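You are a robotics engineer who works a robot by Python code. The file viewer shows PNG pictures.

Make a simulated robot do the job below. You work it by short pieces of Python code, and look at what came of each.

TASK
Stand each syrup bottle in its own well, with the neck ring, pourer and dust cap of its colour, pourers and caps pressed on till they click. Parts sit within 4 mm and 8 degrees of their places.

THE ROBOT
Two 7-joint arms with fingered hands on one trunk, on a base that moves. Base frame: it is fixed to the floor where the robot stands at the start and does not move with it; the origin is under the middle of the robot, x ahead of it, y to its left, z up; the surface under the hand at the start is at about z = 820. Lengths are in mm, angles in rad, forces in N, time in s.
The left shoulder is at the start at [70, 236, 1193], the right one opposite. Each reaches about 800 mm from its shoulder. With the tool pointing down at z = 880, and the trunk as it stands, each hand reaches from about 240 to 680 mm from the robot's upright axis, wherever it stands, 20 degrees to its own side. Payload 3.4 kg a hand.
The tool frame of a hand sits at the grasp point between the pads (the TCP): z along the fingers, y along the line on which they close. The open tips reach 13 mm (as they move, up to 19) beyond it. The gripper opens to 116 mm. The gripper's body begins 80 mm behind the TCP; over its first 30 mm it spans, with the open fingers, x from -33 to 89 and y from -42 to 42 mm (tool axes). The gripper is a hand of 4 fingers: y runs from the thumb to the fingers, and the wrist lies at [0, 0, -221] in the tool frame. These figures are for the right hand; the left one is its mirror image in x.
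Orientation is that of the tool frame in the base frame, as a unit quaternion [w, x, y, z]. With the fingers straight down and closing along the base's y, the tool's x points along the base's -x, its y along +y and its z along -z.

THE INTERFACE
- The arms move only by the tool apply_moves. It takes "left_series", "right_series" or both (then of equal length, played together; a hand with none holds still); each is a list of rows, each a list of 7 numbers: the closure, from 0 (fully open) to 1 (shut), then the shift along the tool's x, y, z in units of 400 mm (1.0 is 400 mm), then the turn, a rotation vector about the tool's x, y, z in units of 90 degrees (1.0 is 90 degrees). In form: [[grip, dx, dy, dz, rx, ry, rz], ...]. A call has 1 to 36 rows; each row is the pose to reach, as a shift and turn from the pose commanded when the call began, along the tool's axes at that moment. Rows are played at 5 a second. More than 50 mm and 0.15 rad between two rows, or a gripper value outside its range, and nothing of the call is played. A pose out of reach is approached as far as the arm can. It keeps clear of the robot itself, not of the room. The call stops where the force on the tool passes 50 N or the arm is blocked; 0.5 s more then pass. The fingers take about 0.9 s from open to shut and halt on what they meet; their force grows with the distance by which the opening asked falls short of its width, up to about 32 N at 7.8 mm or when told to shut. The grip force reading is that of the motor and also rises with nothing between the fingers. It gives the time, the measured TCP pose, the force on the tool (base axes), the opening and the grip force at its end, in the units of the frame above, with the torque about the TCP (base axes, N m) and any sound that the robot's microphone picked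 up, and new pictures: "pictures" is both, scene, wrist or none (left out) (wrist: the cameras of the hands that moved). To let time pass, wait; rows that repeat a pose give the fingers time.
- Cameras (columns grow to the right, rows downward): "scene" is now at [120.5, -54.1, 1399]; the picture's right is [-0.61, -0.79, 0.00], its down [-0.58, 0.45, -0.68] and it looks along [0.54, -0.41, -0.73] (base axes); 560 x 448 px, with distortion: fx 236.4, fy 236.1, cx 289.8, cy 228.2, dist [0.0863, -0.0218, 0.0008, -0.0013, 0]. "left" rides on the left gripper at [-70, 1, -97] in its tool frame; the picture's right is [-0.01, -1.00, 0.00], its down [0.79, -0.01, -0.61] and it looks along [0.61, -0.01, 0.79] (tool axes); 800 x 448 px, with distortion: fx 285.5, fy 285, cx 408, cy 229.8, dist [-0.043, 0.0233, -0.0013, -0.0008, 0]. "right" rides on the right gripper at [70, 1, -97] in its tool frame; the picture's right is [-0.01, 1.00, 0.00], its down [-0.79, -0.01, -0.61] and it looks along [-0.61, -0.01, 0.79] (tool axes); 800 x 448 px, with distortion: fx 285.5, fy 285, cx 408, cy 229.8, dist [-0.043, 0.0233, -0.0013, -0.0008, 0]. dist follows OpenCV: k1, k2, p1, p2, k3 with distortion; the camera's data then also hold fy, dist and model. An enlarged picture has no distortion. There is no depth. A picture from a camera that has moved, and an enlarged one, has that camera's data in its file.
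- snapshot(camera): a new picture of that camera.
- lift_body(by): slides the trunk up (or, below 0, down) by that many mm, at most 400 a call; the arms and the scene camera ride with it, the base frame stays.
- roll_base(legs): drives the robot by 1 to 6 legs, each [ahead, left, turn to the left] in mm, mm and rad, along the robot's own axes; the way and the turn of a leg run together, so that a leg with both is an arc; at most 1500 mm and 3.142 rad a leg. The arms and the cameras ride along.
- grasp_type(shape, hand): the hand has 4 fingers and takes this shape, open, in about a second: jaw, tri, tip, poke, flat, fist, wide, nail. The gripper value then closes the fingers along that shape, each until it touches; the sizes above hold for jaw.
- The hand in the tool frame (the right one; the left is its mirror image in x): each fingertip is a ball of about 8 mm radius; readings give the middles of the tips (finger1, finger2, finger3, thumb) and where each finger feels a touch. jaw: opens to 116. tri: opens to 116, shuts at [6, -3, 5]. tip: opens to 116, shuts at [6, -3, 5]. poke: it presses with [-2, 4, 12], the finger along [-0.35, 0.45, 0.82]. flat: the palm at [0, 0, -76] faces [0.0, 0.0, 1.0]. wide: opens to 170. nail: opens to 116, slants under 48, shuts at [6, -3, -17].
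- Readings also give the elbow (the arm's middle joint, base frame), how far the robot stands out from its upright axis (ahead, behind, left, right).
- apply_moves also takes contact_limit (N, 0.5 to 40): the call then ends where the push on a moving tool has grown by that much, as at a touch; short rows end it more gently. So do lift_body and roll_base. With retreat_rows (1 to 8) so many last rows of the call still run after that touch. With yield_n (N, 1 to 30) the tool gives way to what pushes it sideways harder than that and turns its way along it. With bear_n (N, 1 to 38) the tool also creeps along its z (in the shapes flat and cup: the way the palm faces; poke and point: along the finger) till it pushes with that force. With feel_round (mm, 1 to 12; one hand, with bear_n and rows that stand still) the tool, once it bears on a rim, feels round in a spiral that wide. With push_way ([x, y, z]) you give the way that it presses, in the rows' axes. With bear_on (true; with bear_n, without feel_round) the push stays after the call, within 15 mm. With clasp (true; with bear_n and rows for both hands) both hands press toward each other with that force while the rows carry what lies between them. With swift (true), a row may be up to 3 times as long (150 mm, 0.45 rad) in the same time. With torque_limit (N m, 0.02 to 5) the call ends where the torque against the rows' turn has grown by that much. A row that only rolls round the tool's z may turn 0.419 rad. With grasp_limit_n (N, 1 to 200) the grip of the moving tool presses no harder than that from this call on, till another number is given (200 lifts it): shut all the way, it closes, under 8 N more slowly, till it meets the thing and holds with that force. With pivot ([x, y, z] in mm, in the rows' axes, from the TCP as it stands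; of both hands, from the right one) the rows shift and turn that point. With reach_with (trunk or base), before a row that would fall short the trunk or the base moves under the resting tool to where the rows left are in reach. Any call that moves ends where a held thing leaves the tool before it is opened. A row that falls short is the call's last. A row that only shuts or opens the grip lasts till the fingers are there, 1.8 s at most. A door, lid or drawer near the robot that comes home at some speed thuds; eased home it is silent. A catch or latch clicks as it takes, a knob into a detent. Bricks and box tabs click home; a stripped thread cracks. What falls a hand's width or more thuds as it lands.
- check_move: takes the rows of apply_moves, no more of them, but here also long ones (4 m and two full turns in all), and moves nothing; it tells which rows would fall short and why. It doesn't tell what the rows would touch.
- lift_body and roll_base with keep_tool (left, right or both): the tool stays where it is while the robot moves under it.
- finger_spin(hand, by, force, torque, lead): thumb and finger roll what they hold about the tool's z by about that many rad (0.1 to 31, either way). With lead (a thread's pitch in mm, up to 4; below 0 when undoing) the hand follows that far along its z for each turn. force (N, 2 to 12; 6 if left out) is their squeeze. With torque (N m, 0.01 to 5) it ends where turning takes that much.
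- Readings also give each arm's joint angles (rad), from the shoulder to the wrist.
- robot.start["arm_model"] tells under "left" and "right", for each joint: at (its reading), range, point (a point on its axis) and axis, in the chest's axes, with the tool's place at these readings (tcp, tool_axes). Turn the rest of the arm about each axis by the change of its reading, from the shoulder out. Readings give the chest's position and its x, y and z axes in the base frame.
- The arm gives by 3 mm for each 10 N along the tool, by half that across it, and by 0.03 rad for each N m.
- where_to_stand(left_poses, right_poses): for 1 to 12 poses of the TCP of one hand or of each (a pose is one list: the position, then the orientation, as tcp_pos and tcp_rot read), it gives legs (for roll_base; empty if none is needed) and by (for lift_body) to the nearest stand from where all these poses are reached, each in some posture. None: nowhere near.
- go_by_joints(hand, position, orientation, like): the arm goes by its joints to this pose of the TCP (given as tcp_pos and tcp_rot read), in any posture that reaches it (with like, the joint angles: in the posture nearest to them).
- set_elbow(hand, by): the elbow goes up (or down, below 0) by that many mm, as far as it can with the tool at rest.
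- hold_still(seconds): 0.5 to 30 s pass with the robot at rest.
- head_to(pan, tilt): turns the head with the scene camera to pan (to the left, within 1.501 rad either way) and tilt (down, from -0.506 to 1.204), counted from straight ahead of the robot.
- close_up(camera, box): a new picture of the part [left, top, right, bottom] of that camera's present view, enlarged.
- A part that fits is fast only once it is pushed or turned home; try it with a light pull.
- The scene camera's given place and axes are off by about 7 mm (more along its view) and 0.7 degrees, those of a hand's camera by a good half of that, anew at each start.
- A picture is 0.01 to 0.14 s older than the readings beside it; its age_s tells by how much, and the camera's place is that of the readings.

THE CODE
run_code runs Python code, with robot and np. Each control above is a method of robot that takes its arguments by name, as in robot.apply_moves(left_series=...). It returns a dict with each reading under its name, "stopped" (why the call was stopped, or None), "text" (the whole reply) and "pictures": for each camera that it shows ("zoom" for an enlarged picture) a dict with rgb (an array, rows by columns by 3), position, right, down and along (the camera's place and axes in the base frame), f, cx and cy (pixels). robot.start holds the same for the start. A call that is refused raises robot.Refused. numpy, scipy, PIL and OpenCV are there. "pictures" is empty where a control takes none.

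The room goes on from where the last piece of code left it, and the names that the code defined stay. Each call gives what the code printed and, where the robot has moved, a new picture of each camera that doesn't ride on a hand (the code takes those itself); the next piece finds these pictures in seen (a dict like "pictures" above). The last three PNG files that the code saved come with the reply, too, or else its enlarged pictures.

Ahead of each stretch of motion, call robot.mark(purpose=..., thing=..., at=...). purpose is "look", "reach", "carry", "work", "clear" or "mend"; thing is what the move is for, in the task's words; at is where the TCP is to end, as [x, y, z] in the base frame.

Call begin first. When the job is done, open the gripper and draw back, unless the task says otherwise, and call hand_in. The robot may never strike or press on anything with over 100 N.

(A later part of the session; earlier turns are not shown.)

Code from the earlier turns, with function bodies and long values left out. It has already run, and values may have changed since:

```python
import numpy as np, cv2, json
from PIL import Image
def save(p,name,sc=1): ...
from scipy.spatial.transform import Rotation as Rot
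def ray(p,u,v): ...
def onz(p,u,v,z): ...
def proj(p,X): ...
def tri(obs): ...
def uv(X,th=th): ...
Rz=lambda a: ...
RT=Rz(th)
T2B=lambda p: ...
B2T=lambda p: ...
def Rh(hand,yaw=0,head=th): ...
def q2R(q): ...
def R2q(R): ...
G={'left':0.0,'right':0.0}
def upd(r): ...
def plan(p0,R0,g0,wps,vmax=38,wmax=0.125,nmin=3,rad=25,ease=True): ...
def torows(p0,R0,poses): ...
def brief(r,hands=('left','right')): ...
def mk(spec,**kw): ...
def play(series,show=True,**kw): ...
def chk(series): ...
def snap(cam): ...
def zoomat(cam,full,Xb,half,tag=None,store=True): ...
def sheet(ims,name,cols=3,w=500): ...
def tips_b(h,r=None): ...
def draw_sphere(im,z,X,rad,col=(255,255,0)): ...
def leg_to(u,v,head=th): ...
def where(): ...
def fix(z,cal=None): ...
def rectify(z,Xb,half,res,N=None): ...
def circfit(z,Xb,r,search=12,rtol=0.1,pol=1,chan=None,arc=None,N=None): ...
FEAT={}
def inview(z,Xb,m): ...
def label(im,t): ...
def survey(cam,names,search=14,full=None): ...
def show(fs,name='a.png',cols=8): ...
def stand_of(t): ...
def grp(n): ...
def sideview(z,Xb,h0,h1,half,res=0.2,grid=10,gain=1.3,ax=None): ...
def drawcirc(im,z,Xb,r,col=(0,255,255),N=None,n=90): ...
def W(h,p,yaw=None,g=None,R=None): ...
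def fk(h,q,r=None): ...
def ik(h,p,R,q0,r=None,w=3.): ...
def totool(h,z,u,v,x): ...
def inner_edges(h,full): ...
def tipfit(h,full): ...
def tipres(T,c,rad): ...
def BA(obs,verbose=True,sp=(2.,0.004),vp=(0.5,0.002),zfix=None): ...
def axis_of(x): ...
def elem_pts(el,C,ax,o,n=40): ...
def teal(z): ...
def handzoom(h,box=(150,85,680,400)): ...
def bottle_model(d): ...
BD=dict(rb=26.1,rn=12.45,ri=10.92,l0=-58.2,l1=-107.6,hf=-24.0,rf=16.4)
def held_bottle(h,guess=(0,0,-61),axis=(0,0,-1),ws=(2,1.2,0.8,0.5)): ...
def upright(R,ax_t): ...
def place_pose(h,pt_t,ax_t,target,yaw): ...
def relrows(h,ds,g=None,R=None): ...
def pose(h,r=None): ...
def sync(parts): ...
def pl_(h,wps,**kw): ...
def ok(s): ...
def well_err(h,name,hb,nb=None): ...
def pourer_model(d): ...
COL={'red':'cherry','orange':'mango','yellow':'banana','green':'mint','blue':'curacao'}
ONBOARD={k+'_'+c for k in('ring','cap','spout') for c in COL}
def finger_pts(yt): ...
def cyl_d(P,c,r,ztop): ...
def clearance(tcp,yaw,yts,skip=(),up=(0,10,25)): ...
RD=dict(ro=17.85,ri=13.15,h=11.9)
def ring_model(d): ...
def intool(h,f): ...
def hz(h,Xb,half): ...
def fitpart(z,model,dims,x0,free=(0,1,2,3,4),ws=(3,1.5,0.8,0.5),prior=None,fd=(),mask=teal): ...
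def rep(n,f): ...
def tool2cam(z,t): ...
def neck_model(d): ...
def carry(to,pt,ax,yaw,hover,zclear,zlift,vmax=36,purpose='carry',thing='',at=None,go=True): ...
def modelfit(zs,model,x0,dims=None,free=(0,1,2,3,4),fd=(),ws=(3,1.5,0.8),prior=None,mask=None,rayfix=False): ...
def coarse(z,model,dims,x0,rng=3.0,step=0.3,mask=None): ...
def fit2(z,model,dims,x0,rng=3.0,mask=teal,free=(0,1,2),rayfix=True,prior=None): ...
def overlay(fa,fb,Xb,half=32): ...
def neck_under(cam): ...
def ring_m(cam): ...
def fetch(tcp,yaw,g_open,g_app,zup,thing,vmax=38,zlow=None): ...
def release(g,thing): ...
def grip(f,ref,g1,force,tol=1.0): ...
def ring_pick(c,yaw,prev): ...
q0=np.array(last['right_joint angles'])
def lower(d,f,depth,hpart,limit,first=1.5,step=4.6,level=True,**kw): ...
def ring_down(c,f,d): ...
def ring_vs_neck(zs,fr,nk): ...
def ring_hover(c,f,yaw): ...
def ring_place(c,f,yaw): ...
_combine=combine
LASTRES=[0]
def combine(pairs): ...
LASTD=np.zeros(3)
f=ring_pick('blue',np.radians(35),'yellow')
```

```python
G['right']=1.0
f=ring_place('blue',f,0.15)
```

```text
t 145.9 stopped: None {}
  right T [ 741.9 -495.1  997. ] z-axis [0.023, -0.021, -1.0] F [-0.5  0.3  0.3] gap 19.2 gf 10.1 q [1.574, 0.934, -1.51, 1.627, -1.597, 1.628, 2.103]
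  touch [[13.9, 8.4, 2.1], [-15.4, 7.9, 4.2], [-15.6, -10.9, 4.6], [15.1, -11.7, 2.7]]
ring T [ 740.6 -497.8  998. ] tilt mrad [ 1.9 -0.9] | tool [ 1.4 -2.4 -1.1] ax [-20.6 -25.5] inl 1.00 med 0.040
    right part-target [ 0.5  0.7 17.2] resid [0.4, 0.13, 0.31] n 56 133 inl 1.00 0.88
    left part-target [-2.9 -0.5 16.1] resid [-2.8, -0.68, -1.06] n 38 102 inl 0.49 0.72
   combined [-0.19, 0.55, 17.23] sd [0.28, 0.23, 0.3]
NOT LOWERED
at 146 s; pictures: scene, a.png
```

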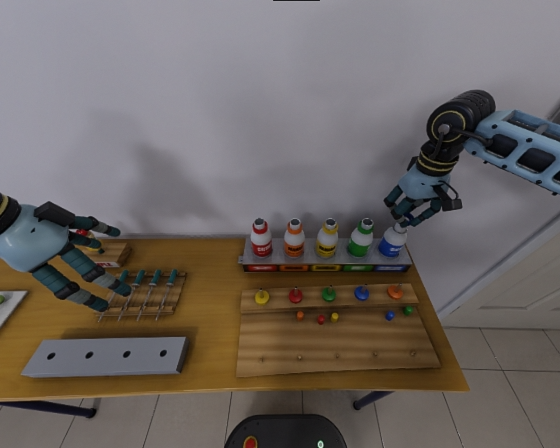

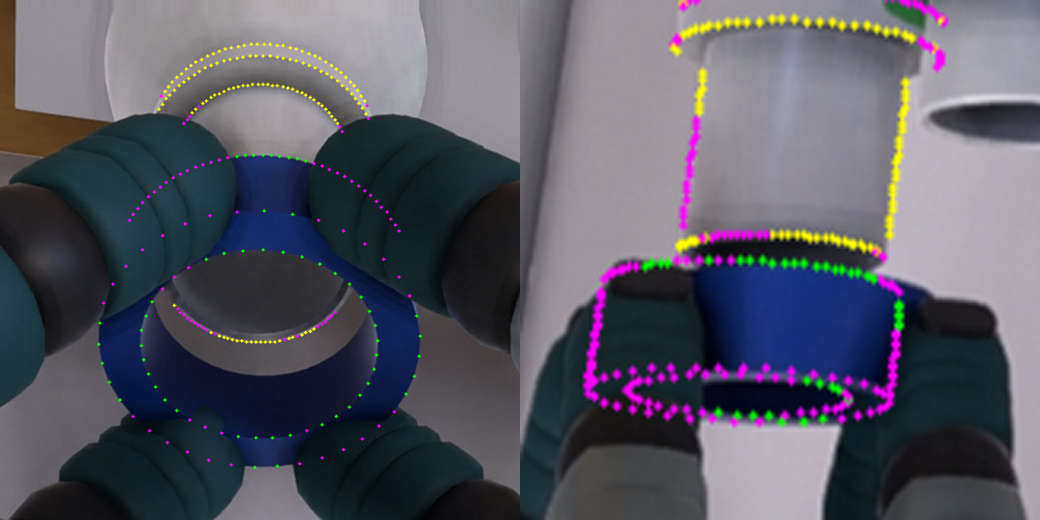

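```python
nk=FEAT['neck_curacao'][0]; zl=hz('left',T2B(nk),48); pairs=[];ims=[]
for z in (f['z'],zl):
    fb=fit2(z,neck_under(z['cam']),{},[*nk,0,0],rng=2.4)
    x0=f['x'].copy()
    if z['cam']=='left': x0[:3]=fb['x'][:3]+[0.9,0.8,16.6]
    fa=fit2(z,ring_m(z['cam']),RD,x0,rng=1.2); pairs.append((fa,fb)); ims.append(overlay(fa,fb,T2B(nk)))
Image.fromarray(np.hstack(ims)).save('a.png'); d=combine(pairs)
if max(LASTRES)<0.45: f=ring_down('blue',f,d)
```

```text
right part-target [ 0.5  0.7 17.2] resid [0.03, 0.01, 0.02] n 56 133 inl 1.00 0.88
    left part-target [ 0.6  0.7 16.4] resid [-0.37, -0.1, -0.09] n 50 105 inl 0.78 0.74
   combined [0.98, 0.75, 16.47] sd [0.28, 0.23, 0.27]
t 147.9 stopped: None {}
  right T [ 740.6 -496.5  968.6] z-axis [0.023, -0.021, -1.0] F [-0.4 -0.1  2.2] gap 19.2 gf 10.1 q [1.524, 0.937, -1.529, 1.628, -1.63, 1.571, 2.101]
ring T [ 741.3 -499.4  968.3] tilt mrad [-6.4  8.2] | tool [ 1.3 -2.4 -1. ] ax [-15.8 -16.7] inl 0.91 med 0.061
ring top under the mouth 12.3
at 148 s; pictures: scene, a.png, b.png
```

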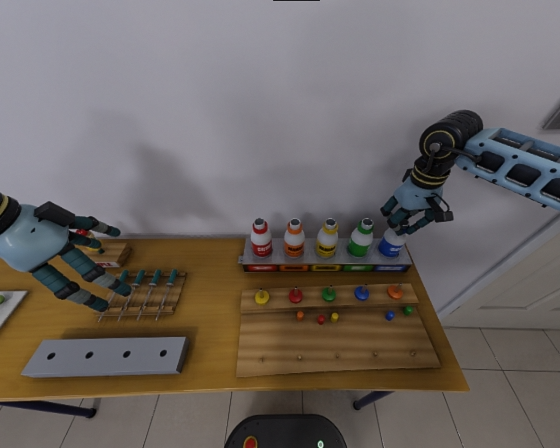

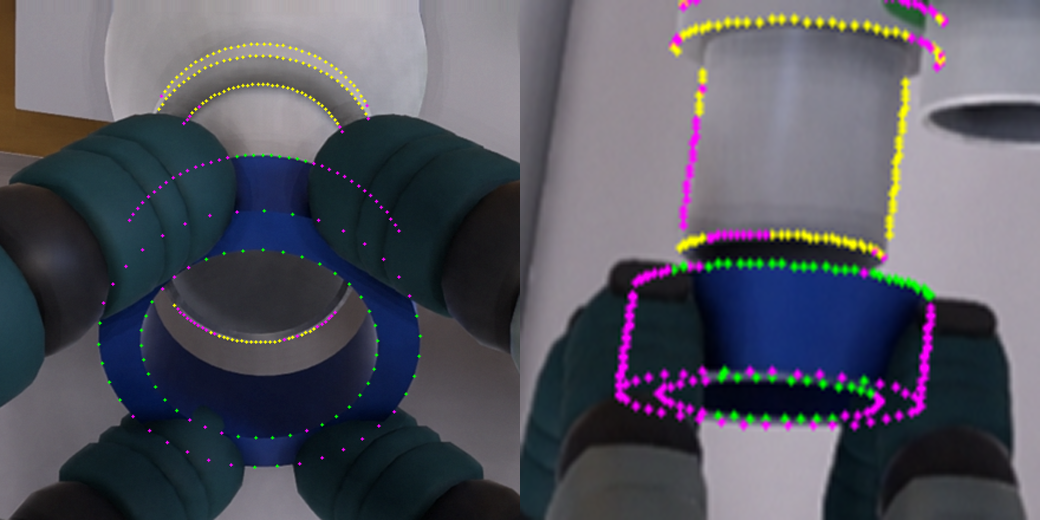

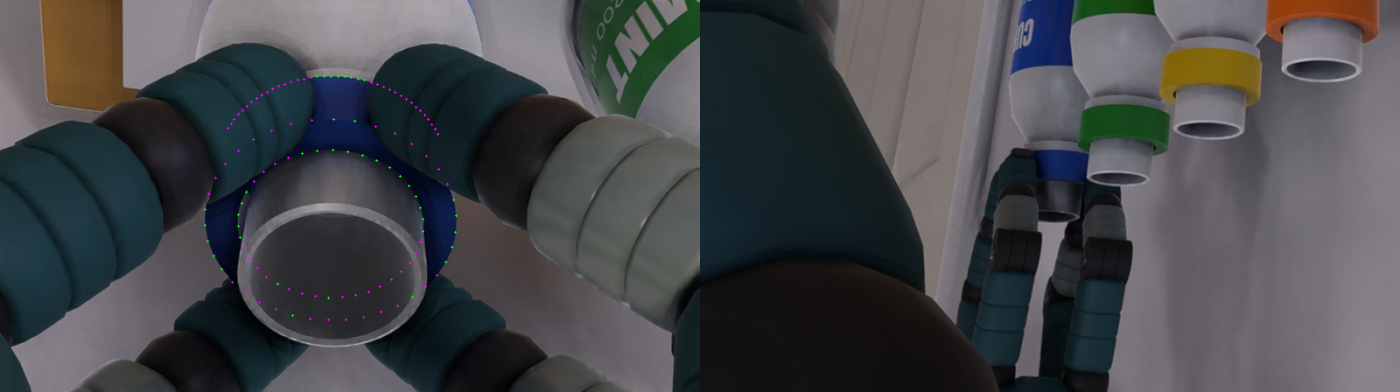

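```python
for c in COL:
    p=FEAT['spout_'+c][0]; out=[]
    for y in np.radians([-10,0,10,15,20,25,30]):
        q,e=ik('right',T2B([p[0],p[1],861.5]),Rh('right',y),q0+[-0.3,0.3,-0.2,0.8,-0.3,-0.3,0.6-y+0.6]); cl=clearance([p[0],p[1],861.5],y,(24,17,10),skip=('spout_'+c,'bar'))
        out.append((int(round(np.degrees(y))),round(cl[0]),float(round(q[6],2))))
    print(c,out)
def fetch(tcp,yaw,g_open,g_app,zup,thing,vmax=38,zlow=925):
    """rise, and go down at the next part"""
    h='right'; p0=B2T(pose(h)[0]); tcp=np.array(tcp,float); R=Rh(h,yaw)
    d=tcp[:2]-p0[:2]; fr=np.clip((p0[0]-675)/max(-d[0],1),0.25,0.6); mid=p0[:2]+d*fr
    if zup>1020: mid[1]=p0[1]+np.clip(mid[1]-p0[1],-60,60)
    y0=Rot.from_matrix(pose(h)[1]); rv=(Rot.from_matrix(R)*y0.inv()).as_rotvec(); Rm=(Rot.from_rotvec(rv*0.35)*y0).as_matrix()
    a=pl_(h,[W(h,[p0[0],p0[1],zup],g=g_open),W(h,[*mid,zup],R=Rm,g=g_app),W(h,[tcp[0],tcp[1],zlow],R=R,g=g_app),W(h,[tcp[0],tcp[1],tcp[2]+22])],vmax=vmax,rad=14)
    a=a[:-1]+[(T2B(tcp+[0,0,k]),R,g_app) for k in(20,10,3,0)]
    s={h+'_series':torows(*pose(h),a)}
    if not ok(s): return None
    robot.mark(purpose='reach',thing=thing,at=T2B(tcp).tolist())
    return play(s)
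PD=dict(rt=1.9,rf=16.3,h1=-38.5,h2=-48.2,s0=2.85,s1=4.9)
def pourer_model(d): return [('c',0,d['rt'],0,351),('c',d['h1'],d['rf'],75,285),('c',d['h2'],d['rf'],-70,70),('l',-1.5,d['s0'],-34,d['s1'])]
release(0.685,'blue neck ring'); g=FEAT['spout_orange'][0]
r=fetch([g[0],g[1],862.3],0.0,0.685,0.70,1008,'orange pourer',zlow=938)
z=hz('right',T2B(g-[0,0,27]),105)
f=fit2(z,pourer_model,PD,[*g,0,0],rng=3,rayfix=False); rep('pourer',f); print(g)
f2=modelfit(z,pourer_model,f['x'],PD,free=(0,1,2),fd=('h1','h2','s0','s1','rt'),ws=(0.8,0.5),mask=teal); print(f2['x'],{k:round(float(v),2) for k,v in f2['dims'].items()},f2['inl'])
Image.fromarray(f['ims'][0]).resize((1200,672)).save('a.png'); print(r['right_fingertips'],r.get('right_touch'))
```

```text
red [(-10, 6, 2.99), (0, 8, 2.99), (10, 10, 2.84), (15, 11, 2.76), (20, 10, 2.67), (25, 9, 2.58), (30, 8, 2.5)]
orange [(-10, 2, 2.65), (0, 4, 2.48), (10, 8, 2.3), (15, 9, 2.21), (20, 10, 2.13), (25, 9, 2.04), (30, 9, 1.95)]
yellow [(-10, 11, 2.99), (0, 17, 2.99), (10, 13, 2.89), (15, 11, 2.81), (20, 10, 2.72), (25, 10, 2.63), (30, 11, 2.55)]
green [(-10, 11, 2.99), (0, 14, 2.9), (10, 13, 2.72), (15, 11, 2.64), (20, 10, 2.55), (25, 10, 2.46), (30, 11, 2.37)]
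blue [(-10, 11, 2.89), (0, 17, 2.71), (10, 13, 2.54), (15, 11, 2.45), (20, 10, 2.36), (25, 10, 2.27), (30, 11, 2.19)]
t 148.9 stopped: None {}
  right T [ 741.  -497.3  966.9] z-axis [0.023, -0.021, -1.0] F [-1.   0.4 -0.3] gap 38.5 gf 0.0 q [1.522, 0.937, -1.531, 1.628, -1.632, 1.567, 2.101]
t 151.8 stopped: None {}
  right T [ 624.1 -484.7  862.4] z-axis [-0.002, -0.001, -1.0] F [-0.1 -0.3  0.5] gap 35.3 gf 0.0 q [1.325, 1.185, -1.662, 2.07, -1.81, 1.335, 2.485]
pourer T [ 625.4 -486.   896.3] tilt mrad [0. 0.] | tool [ -0.8  -1.  -34.4] ax [-1.1  0. ] inl 0.99 med 0.060
[ 625.5 -485.6  896.8]
[ 625.  -486.   896.6    0.     0. ] {'rt': 1.89, 'rf': 16.3, 'h1': -38.11, 'h2': -47.54, 's0': 2.9, 's1': 5.08} 0.9934640522875817
[[19.7, 25.5, 4.6], [-18.6, 26.0, 4.3], [-19.1, -26.5, 4.7], [19.2, -24.6, 4.3]] None
at 152 s; pictures: scene, a.png
```

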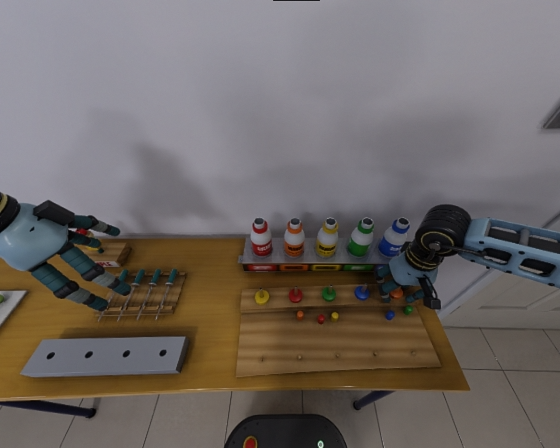

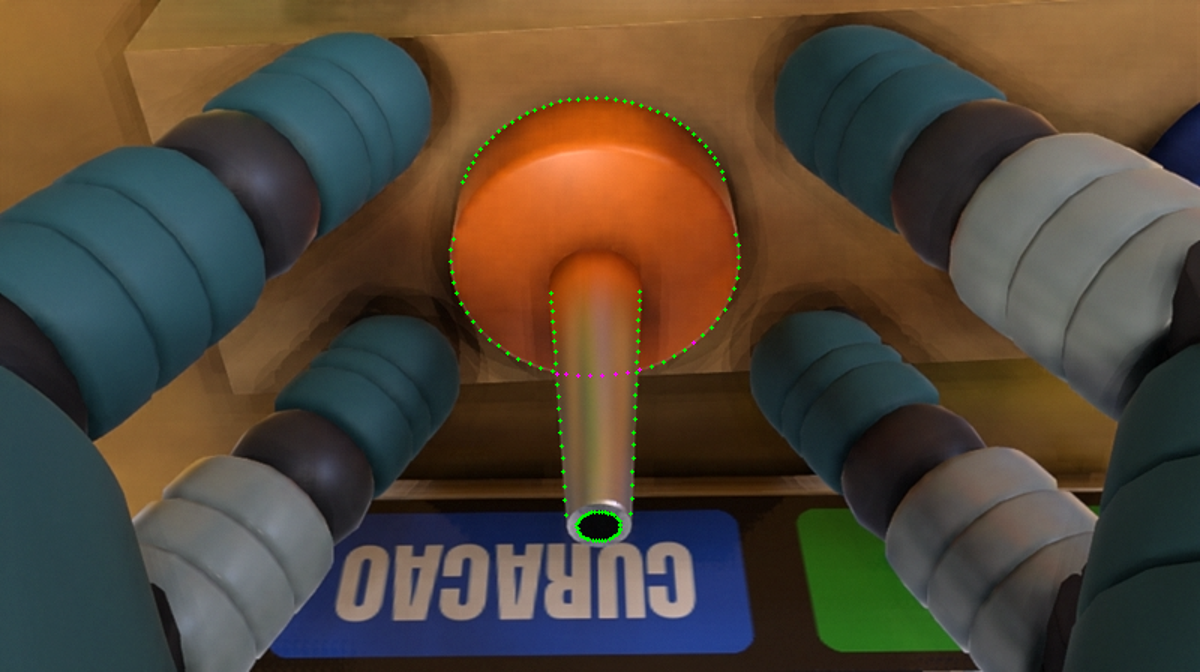

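```python
PD=dict(rt=1.89,rf=16.3,h1=-38.3,h2=-47.8,s0=2.9,s1=5.05)
def grip3(f,ref,g1,force):
    e=f['t']-np.array(ref); d=(e/400).tolist()
    r=play({'right_series':[[g1,*d,0,0,0],[1,*d,0,0,0]]},grasp_limit_n=force); G['right']=1.0; print('  tips',r['right_fingertips'],'touch',r.get('right_touch')); return r
def held_pourer(t,ax,half=105):
    p,R=pose('right'); z=hz('right',p+R@[0,0,-6],half); a=RT.T@R@ax
    f=fit2(z,pourer_model,PD,[*B2T(tool2cam(z,t)),a[0]/a[2],a[1]/a[2]],rng=2.4,free=(0,1,2),rayfix=False)
    f=fitpart(z,pourer_model,PD,f['x'],ws=(2,1.2,0.8,0.5)); rep('held',f); print('   flange bottom in tool',f['t']+PD['h2']*f['ax']); return f
r=grip3(f,(1.0,-0.3,-35.2),0.74,15)
f=held_pourer(np.array([1.0,-0.3,-35.2]),np.array([0,0,-1.])); Image.fromarray(f['ims'][0]).resize((1200,672)).save('a.png')
```

```text
t 153.0 stopped: None {}
  right T [ 625.8 -484.5  863.1] z-axis [-0.002, -0.001, -1.0] F [-0.1 -1.1  2.6] gap 13.9 gf 0.0 q [1.323, 1.18, -1.662, 2.059, -1.81, 1.333, 2.48]
  tips [[18.5, 15.3, 5.2], [-19.2, 13.9, 4.6], [-19.0, -13.8, 4.7], [19.0, -14.3, 4.3]] touch [[18.8, 16.7, 13.8], [-12.8, 11.2, 8.1], [-18.3, -15.1, 12.4], [15.9, -12.8, 10.4]]
held T [ 624.6 -486.1  897.4] tilt mrad [-0.2  2.7] | tool [  1.7  -0.1 -35.4] ax [-2.1  0.5] inl 1.00 med 0.028
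   flange bottom in tool [ 1.8 -0.2 12.4]
at 153 s; pictures: scene, a.png
```

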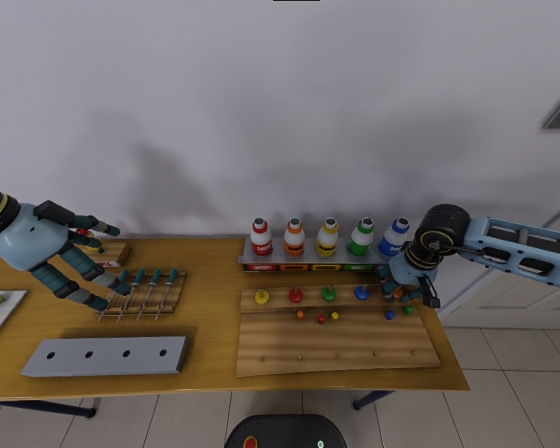

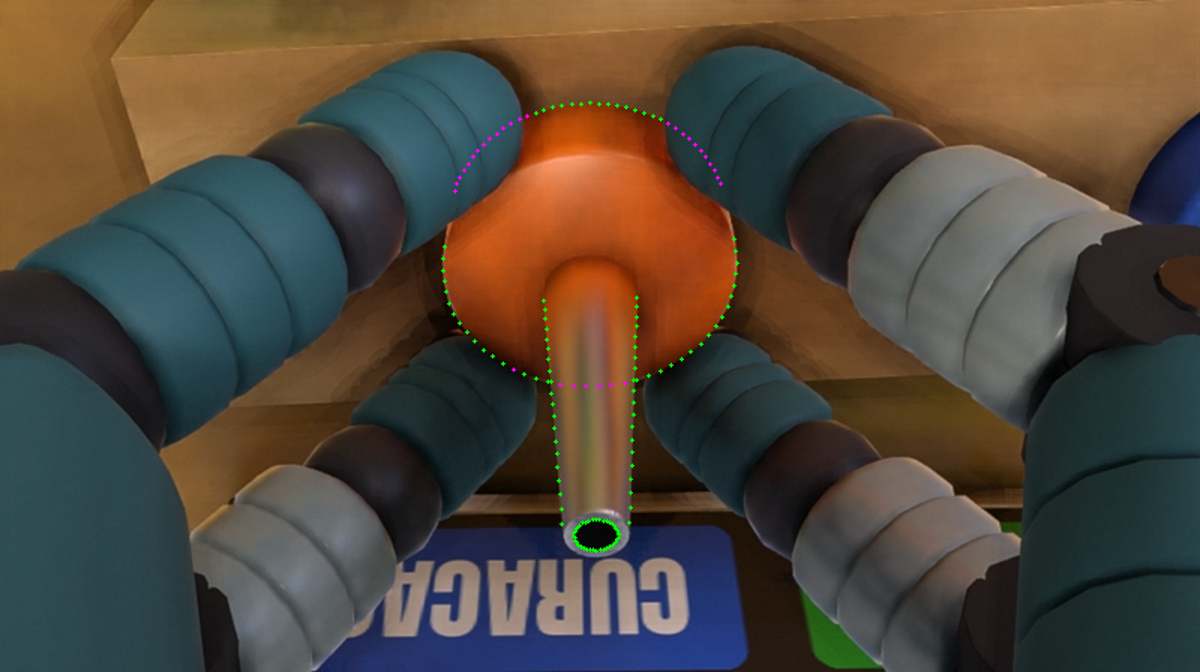

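```python
r=play({'right_series':[[1,0,0,0,0,0,0]]},grasp_limit_n=15); print('  tips',r['right_fingertips'],'touch',r.get('right_touch'))
f=held_pourer(f['t'],f['ax']); Image.fromarray(f['ims'][0]).resize((1200,672)).save('a.png')
```

```text
t 153.8 stopped: None {}
  right T [ 625.6 -485.3  861.6] z-axis [-0.002, -0.001, -1.0] F [ 0.2 -0.3 -0.7] gap 8.8 gf 14.6 q [1.321, 1.18, -1.663, 2.059, -1.812, 1.332, 2.48]
  tips [[19.1, 10.3, 3.0], [-19.1, 7.4, 2.4], [-18.6, -8.8, 2.5], [20.1, -8.0, 3.2]] touch [[13.8, 8.2, 4.3], [-13.6, 5.0, 3.0], [-14.1, -7.4, 2.8], [15.1, -6.0, 2.7]]
held T [ 624.4 -486.4  898.6] tilt mrad [1.8 6.1] | tool [  2.1  -0.3 -36.8] ax [-3.5  6.6] inl 0.96 med 0.021
   flange bottom in tool [ 2.3 -0.6 11. ]
at 154 s; pictures: scene, a.png
```

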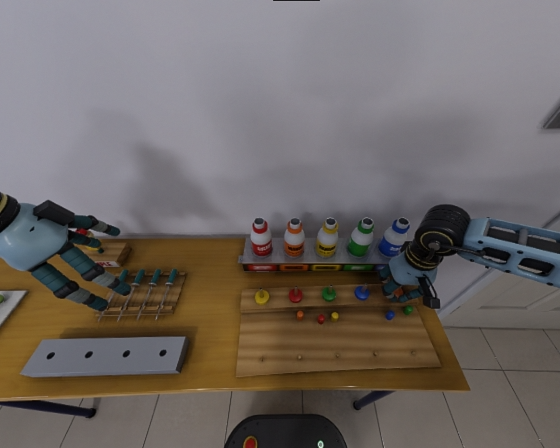

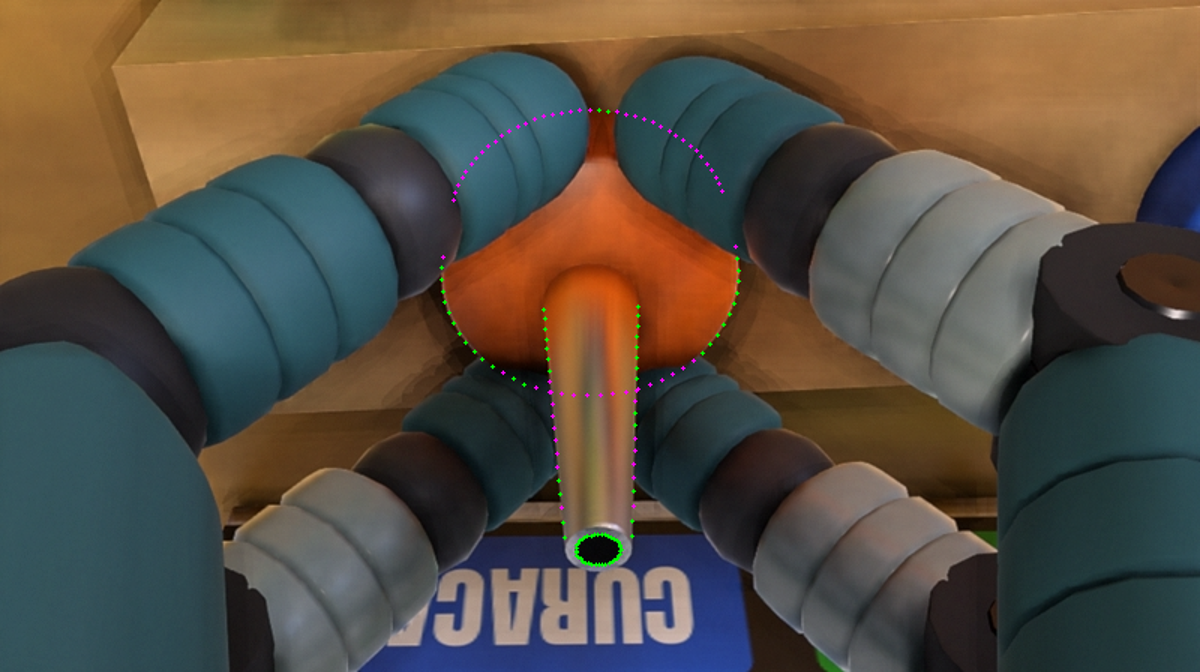

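```python
def carry(to,pt,ax,yaw,hover,zclear,zlift,vmax=36,thing='',at=None,slow=2):
    h='right'; p0b,R0=pose(h); p0=B2T(p0b); p,R=place_pose(h,pt,ax,np.array(to)+[0,0,hover],yaw); pT=B2T(p)
    zt=max(zclear,pT[2]+12); d=pT[:2]-p0[:2]; fr=np.clip((pT[0]-68-p0[0])/max(d[0],1),0.3,0.8); mid=p0[:2]+d*fr
    mid[1]=pT[1]+np.clip(mid[1]-pT[1],-40,40)
    y0=Rot.from_matrix(R0); rv=(Rot.from_matrix(R)*y0.inv()).as_rotvec(); Rm=(Rot.from_rotvec(rv*0.8)*y0).as_matrix()
    pre=[(p0b+[0,0,k],R0,G[h]) for k in (4,14)[:slow]]
    a=pre+plan(pre[-1][0],R0,G[h],[W(h,[p0[0],p0[1],zlift]),W(h,[*mid,zt],R=Rm),W(h,[pT[0],pT[1],zt],R=R),(p,R,None)],vmax=vmax,rad=14)
    s={h+'_series':torows(p0b,R0,a)}
    if not ok(s): return None
    robot.mark(purpose='carry',thing=thing,at=(p if at is None else T2B(at)).tolist())
    return play(s)
nk=FEAT['neck_mango'][0]
r=carry(nk,f['t']+PD['h2']*f['ax'],f['ax'],0.25,31,1035,925,thing='orange pourer',at=[nk[0],nk[1],992]); print(r.get('right_touch'))
ONBOARD.discard('spout_orange')
f=held_pourer(f['t'],f['ax'],115)
zl=hz('left',T2B(nk+[0,0,25]),60); zs=hz('scene',T2B(nk+[0,0,20]),47)
Image.fromarray(f['ims'][0]).resize((1200,672)).save('a.png')
Image.fromarray(np.hstack([sideview(zl,T2B(nk),-30,60,30,res=0.1,grid=5)[0],sideview(zs,T2B(nk),-30,60,30,res=0.1,grid=5)[0]])).save('b.png')
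```

```text
t 157.4 stopped: None {}
  right T [ 744.6 -243.  1022.2] z-axis [0.0, 0.009, -1.0] F [ 0.1  0.7 -0.3] gap 8.1 gf 15.2 q [1.641, 0.239, -1.51, 1.3, -1.524, 1.651, 2.386]
[[13.8, 6.1, 3.2], [-14.6, 3.6, 5.1], [-15.1, -5.5, 4.2], [15.3, -6.2, 4.4]]
held T [ 744.1 -244.5 1056.6] tilt mrad [22.   8.7] | tool [  0.6  -1.  -35.8] ax [-28.1  11.9] inl 1.00 med 0.051
   flange bottom in tool [ 2.  -1.6 11.9]
at 157 s; pictures: scene, a.png, b.png
```

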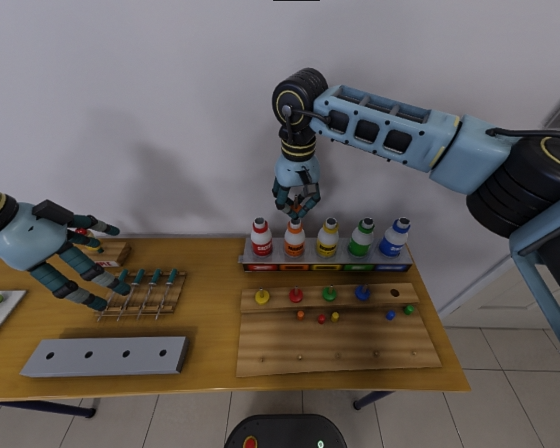

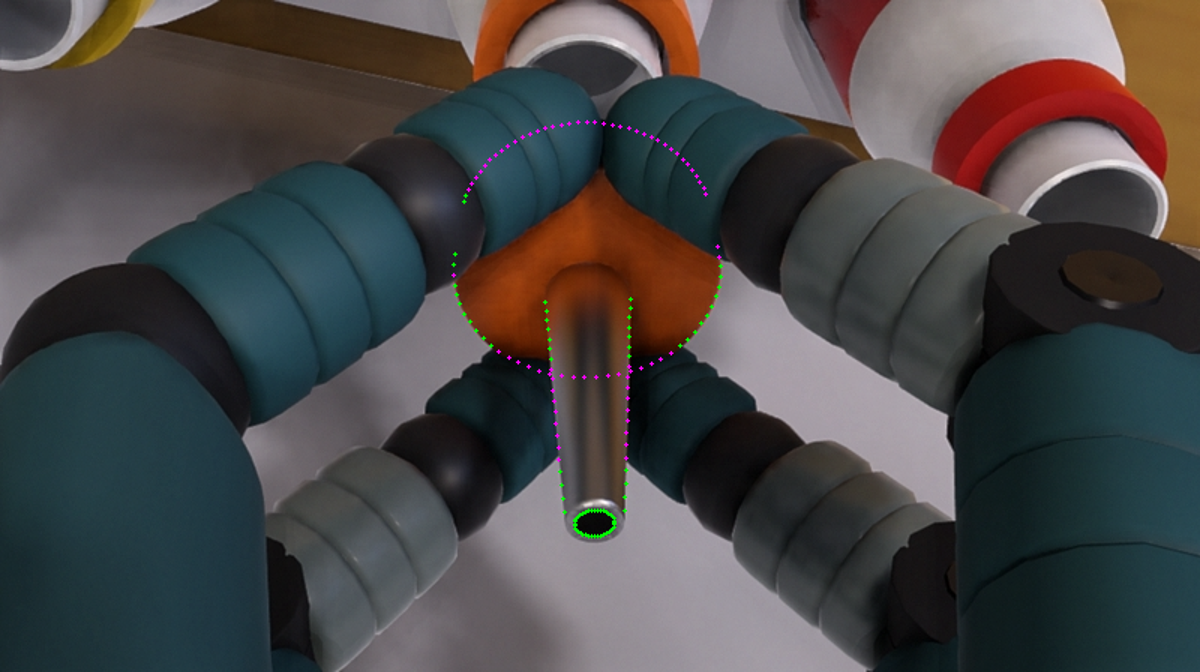

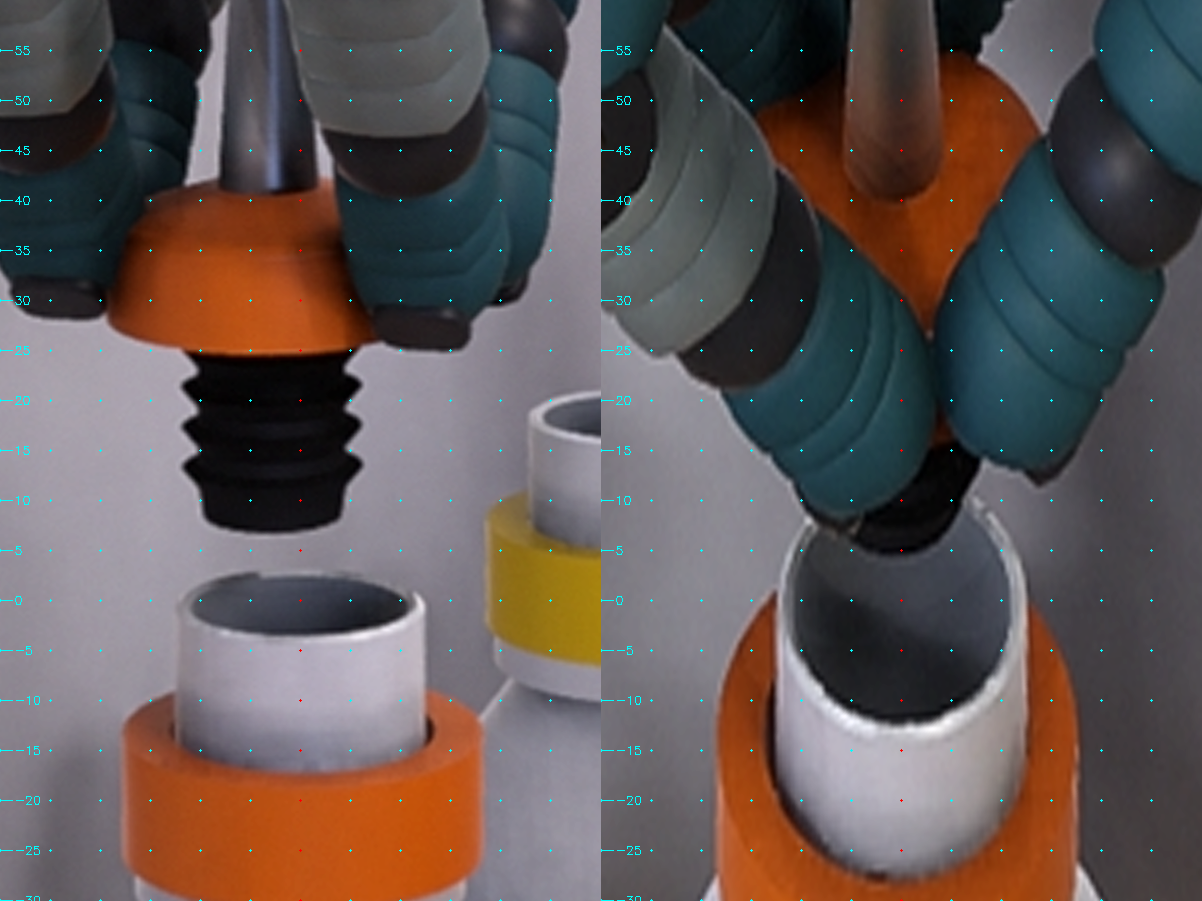

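```python
def pm(cam):
    """pourer, counted from the middle of the flange's underside"""
    if cam=='right': return lambda d:[('c',47.8,1.89,0,351),('c',9.5,16.3,75,285),('l',46.3,2.9,13.8,5.05)]
    if cam=='left': return lambda d:[('c',0,16.3,-85,85),('c',-20,6.9,-80,80),('l',-16.6,7.4,-19.3,7.05),('l',46.3,2.9,13.8,5.05),('c',47.8,2.8,0,351)]
    return lambda d:[('c',-20,6.9,-80,80),('l',46.3,2.9,13.8,5.05),('c',47.8,1.89,0,351),('c',9.5,16.3,95,265)]
def nm_(cam):
    if cam=='right': return lambda d:[('c',0,BD['rn'],-75,75),('c',0,10.9,-70,70),('l',-1,BD['rn'],-9,BD['rn'])]
    if cam=='left': return lambda d:[('l',-1.5,BD['rn'],-10,BD['rn']),('c',0,10.9,0,351),('c',0,BD['rn'],0,351)]
    return lambda d:[('l',-1.5,BD['rn'],-10,BD['rn']),('c',0,10.9,-110,110),('c',0,BD['rn'],-110,110)]
def pourer_vs_neck(f,nk,cams=('right','left','scene')):
    x0=np.r_[f['x'][:3]+PD['h2']*np.r_[f['x'][3:],1],f['x'][3:]]; pairs=[];ims=[]
    for cam in cams:
        z=hz(cam,T2B(nk+[0,0,32 if cam!='right' else 28]),{'right':125,'left':50,'scene':47}[cam])
        fb=fit2(z,nm_(cam),{},[*nk,0,0],rng=3); fa=fit2(z,pm(cam),{},x0,rng=2.4 if cam!='right' else 0.9); pairs.append((fa,fb)); ims.append(overlay(fa,fb,T2B(nk+[0,0,30]),half=50))
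    Image.fromarray(np.hstack(ims)).save('a.png'); return combine(pairs),pairs
d,pairs=pourer_vs_neck(f,nk)
```

```text
right part-target [ 4.3  1.2 29.4] resid [0.63, 0.45, 0.47] n 83 44 inl 1.00 0.65
    left part-target [ 3.4  0.2 28.8] resid [-0.34, -0.12, -0.21] n 138 74 inl 0.80 0.65
    scene part-target [ 3.   0.5 29. ] resid [-0.36, -0.29, -0.34] n 99 88 inl 0.93 0.80
   combined [3.55, 0.75, 29.08] sd [0.22, 0.17, 0.25]
at 157 s; pictures: a.png
```

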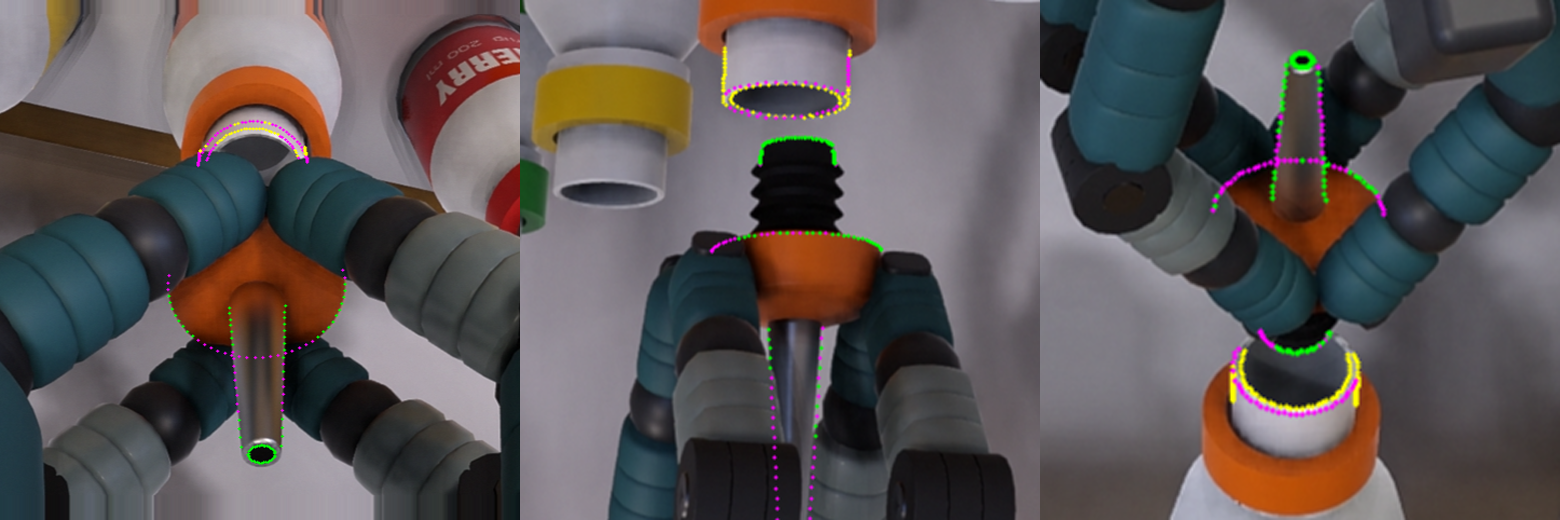

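```python
d=combine(pairs[1:])
fb_=dict(f); fb_['t']=f['t']+PD['h2']*f['ax']
r=lower(d,fb_,d[2]+1.5,0,4,first=2.5); print(r['text'][-400:]); print(r.get('right_touch'))
f=held_pourer(f['t'],f['ax'],115); print('flange over mouth',f['x'][2]+PD['h2']-nk[2])
zl=hz('left',T2B(nk+[0,0,15]),48)
Image.fromarray(sideview(zl,T2B(nk),-30,40,30,res=0.1,grid=5)[0]).save('b.png')
```

```text
left part-target [ 3.4  0.2 28.8] resid [0.04, 0.01, 0.04] n 138 74 inl 0.80 0.65
    scene part-target [ 3.   0.5 29. ] resid [-0.06, -0.01, -0.06] n 99 88 inl 0.93 0.80
   combined [3.26, 0.47, 28.79] sd [0.29, 0.26, 0.27]
t 160.0 stopped: stopped in row 8 (right hand): the force on the tool changed by as much as was asked; the commanded pose now lies on the row's line, as far along as the tool got {}
  right T [ 740.9 -243.3  994.1] z-axis [0.023, 0.017, -1.0] F [-0.1  0.1  2.8] gap 8.2 gf 15.0 q [1.597, 0.274, -1.538, 1.372, -1.569, 1.588, 2.417]
 x, y, heading: [71.2, -309.3, -0.59]
stands out: [556.0, 263.0, 578.0, 344.0]
chest position: [73.7, -309.7, 1194.5]
chest axes: [[0.8333, -0.5528, -0.0023], [0.5528, 0.8333, -0.0013], [0.0026, -0.0001, 1.0]]
head pan, tilt: [0.0, 0.852]
stopped in row 8 (right hand): the force on the tool changed by as much as was asked; the commanded pose now lies on the row's line, as far along as the tool got
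[[14.1, 5.9, 2.9], [-14.6, 3.6, 5.0], [-14.3, -5.2, 3.9], [16.0, -5.6, 3.9]]
held T [ 740.2 -245.  1029.1] tilt mrad [2.5 4.9] | tool [  0.1  -0.9 -35.6] ax [-32.2  14.3] inl 0.99 med 0.051
   flange bottom in tool [ 1.7 -1.6 12.1]
flange over mouth 0.5678825438086506
at 160 s; pictures: scene, b.png
```

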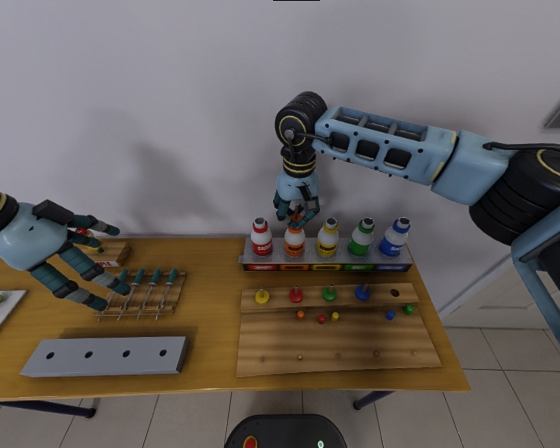

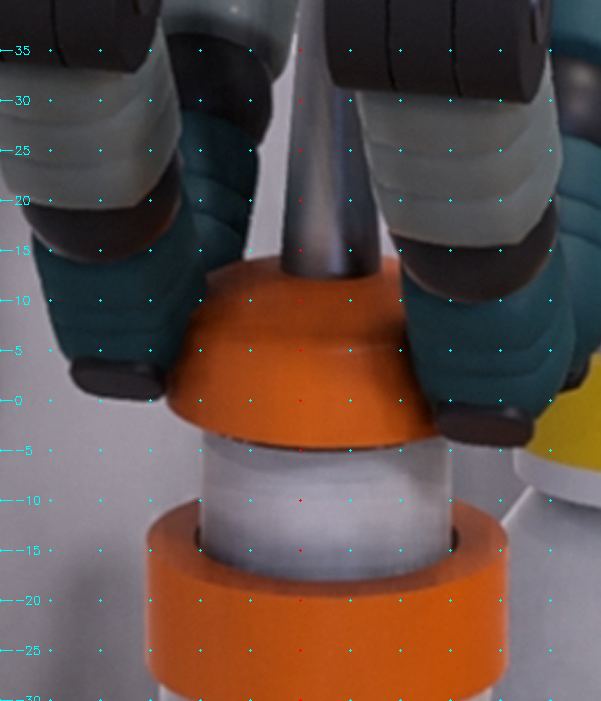

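```python
robot.mark(purpose='work',thing='orange pourer',at=(pose('right')[0]-[0,0,2]).tolist())
r=play({'right_series':relrows('right',[[0,0,-k] for k in (1.5,3,4.5,6,7.5,9)])},contact_limit=18); print([k for k in r.keys()]); print(r['text'][-500:]); print(r.get('right_touch'))
f=held_pourer(f['t'],f['ax'],115); print('flange over mouth',f['x'][2]+PD['h2']-nk[2])
zl=hz('left',T2B(nk+[0,0,15]),48)
Image.fromarray(sideview(zl,T2B(nk),-30,40,30,res=0.1,grid=5)[0]).save('b.png')
```

```text
t 161.6 stopped: None {'heard': 'snap'}
  right T [ 740.  -241.3  993.2] z-axis [0.028, 0.021, -0.999] F [ 1.1  0.2 15.8] gap 8.3 gf 15.3 q [1.592, 0.271, -1.539, 1.368, -1.574, 1.581, 2.414]
['stopped', 'text', 't', 'left_tcp_pos', 'left_tcp_rot', 'left_force', 'left_ft_torque', 'left_finger_gap', 'left_finger_force', 'left_shape', 'left_fingertips', 'left_joint angles', 'left_elbow', 'right_tcp_pos', 'right_tcp_rot', 'right_force', 'right_ft_torque', 'right_finger_gap', 'right_finger_force', 'right_shape', 'right_fingertips', 'right_touch', 'right_joint angles', 'right_elbow', "right joints allow a turn about the tool's z of", 'trunk travel left (down, up)', 'robot x, y, heading', 'stands out', 'chest position', 'chest axes', 'head pan, tilt', 'heard', 'pictures']
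 3.9], [15.8, -6.2, 4.5]]
right_joint angles: [1.592, 0.271, -1.539, 1.368, -1.574, 1.581, 2.414]
right_elbow: [199.8, -731.7, 1200.8]
right joints allow a turn about the tool's z of: [0.524, -5.411]
trunk travel left (down, up): [-701.0, 239.0]
robot x, y, heading: [71.2, -309.3, -0.59]
stands out: [555.0, 263.0, 578.0, 343.0]
chest position: [72.4, -308.7, 1194.1]
chest axes: [[0.8333, -0.5528, -0.0004], [0.5528, 0.8333, -0.0015], [0.0012, 0.0011, 1.0]]
head pan, tilt: [0.0, 0.852]
heard: snap
[[13.8, 6.5, 3.7], [-14.4, 4.1, 5.3], [-14.6, -5.7, 3.9], [15.8, -6.2, 4.5]]
held T [ 738.3 -244.1 1028.2] tilt mrad [5.9 9.6] | tool [  0.3  -0.7 -36.5] ax [-38.   19.9] inl 0.99 med 0.050
   flange bottom in tool [ 2.1 -1.7 11.3]
flange over mouth -0.3274834723516733
at 162 s; pictures: scene, b.png
```

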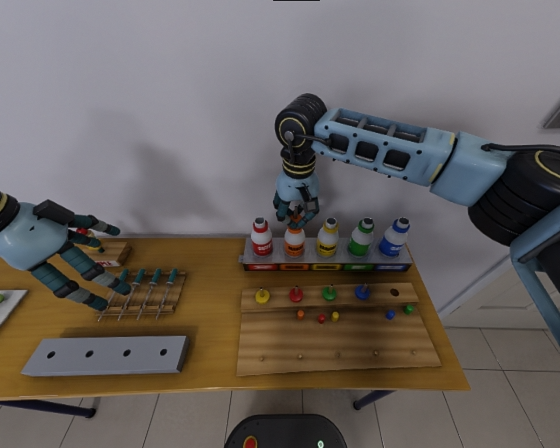

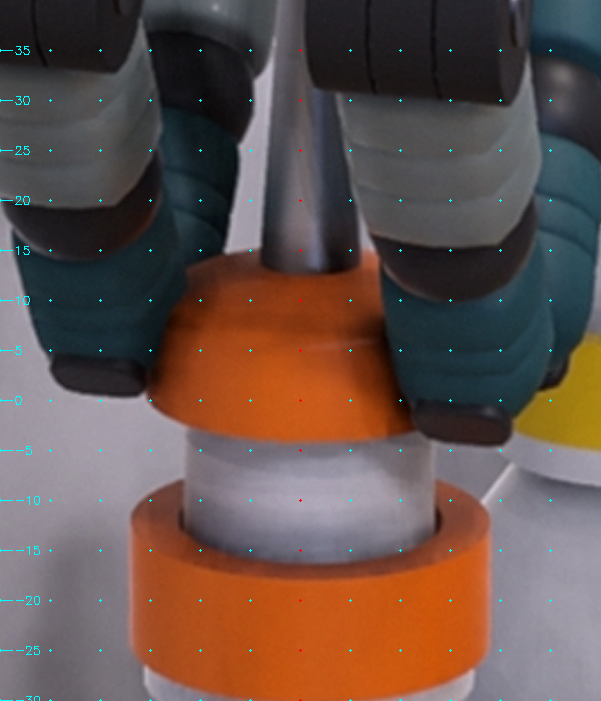

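```python
def ring_z(c,nk):
    """height of the neck ring's top, from the left camera"""
    z=hz('left',T2B(nk+[0,0,5]),48)
    m=lambda d:[('c',0,RD['ro'],-85,85),('c',-RD['h'],RD['ro'],-85,85),('l',-1,RD['ro'],-11,RD['ro']),('c',0,RD['ri'],-60,60)]
    fr=fit2(z,m,{},[nk[0],nk[1],nk[2]-11,0,0],rng=4.5); return fr,z
def label_z(c,nk):
    """label edge against the well's rim in the scene picture: how far the bottle is lifted"""
    w=FEAT['well_'+COL[c]][0]; z=hz('scene',T2B(w+[0,0,15]),47); return z
z0=label_z('orange',nk); z0l=hz('left',T2B(nk+[0,0,-30]),70)
r=play({'right_series':relrows('right',[[0,0,k] for k in (4,8,11.5,13.5,13.5)])})
f1=held_pourer(f['t'],f['ax'],115); print('flange over its seat',f1['x'][2]+PD['h2']-nk[2])
z1_=label_z('orange',nk); z1l=hz('left',T2B(nk+[0,0,-30]),70)
sheet([z0,z1_,z0l,z1l],'a.png',cols=2,w=700)
```

```text
t 162.8 stopped: None {}
  right T [ 741.  -243.2  997.5] z-axis [0.023, 0.017, -1.0] F [ 0.1  0.2 -0.3] gap 8.2 gf 14.7 q [1.602, 0.272, -1.532, 1.37, -1.564, 1.595, 2.414]
held T [ 739.7 -244.2 1033.7] tilt mrad [ 0.6 10. ] | tool [  0.7  -0.8 -36.4] ax [-31.9  19.6] inl 0.98 med 0.043
   flange bottom in tool [ 2.2 -1.7 11.4]
flange over its seat 5.186707657967531
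at 163 s; pictures: scene, a.png
```

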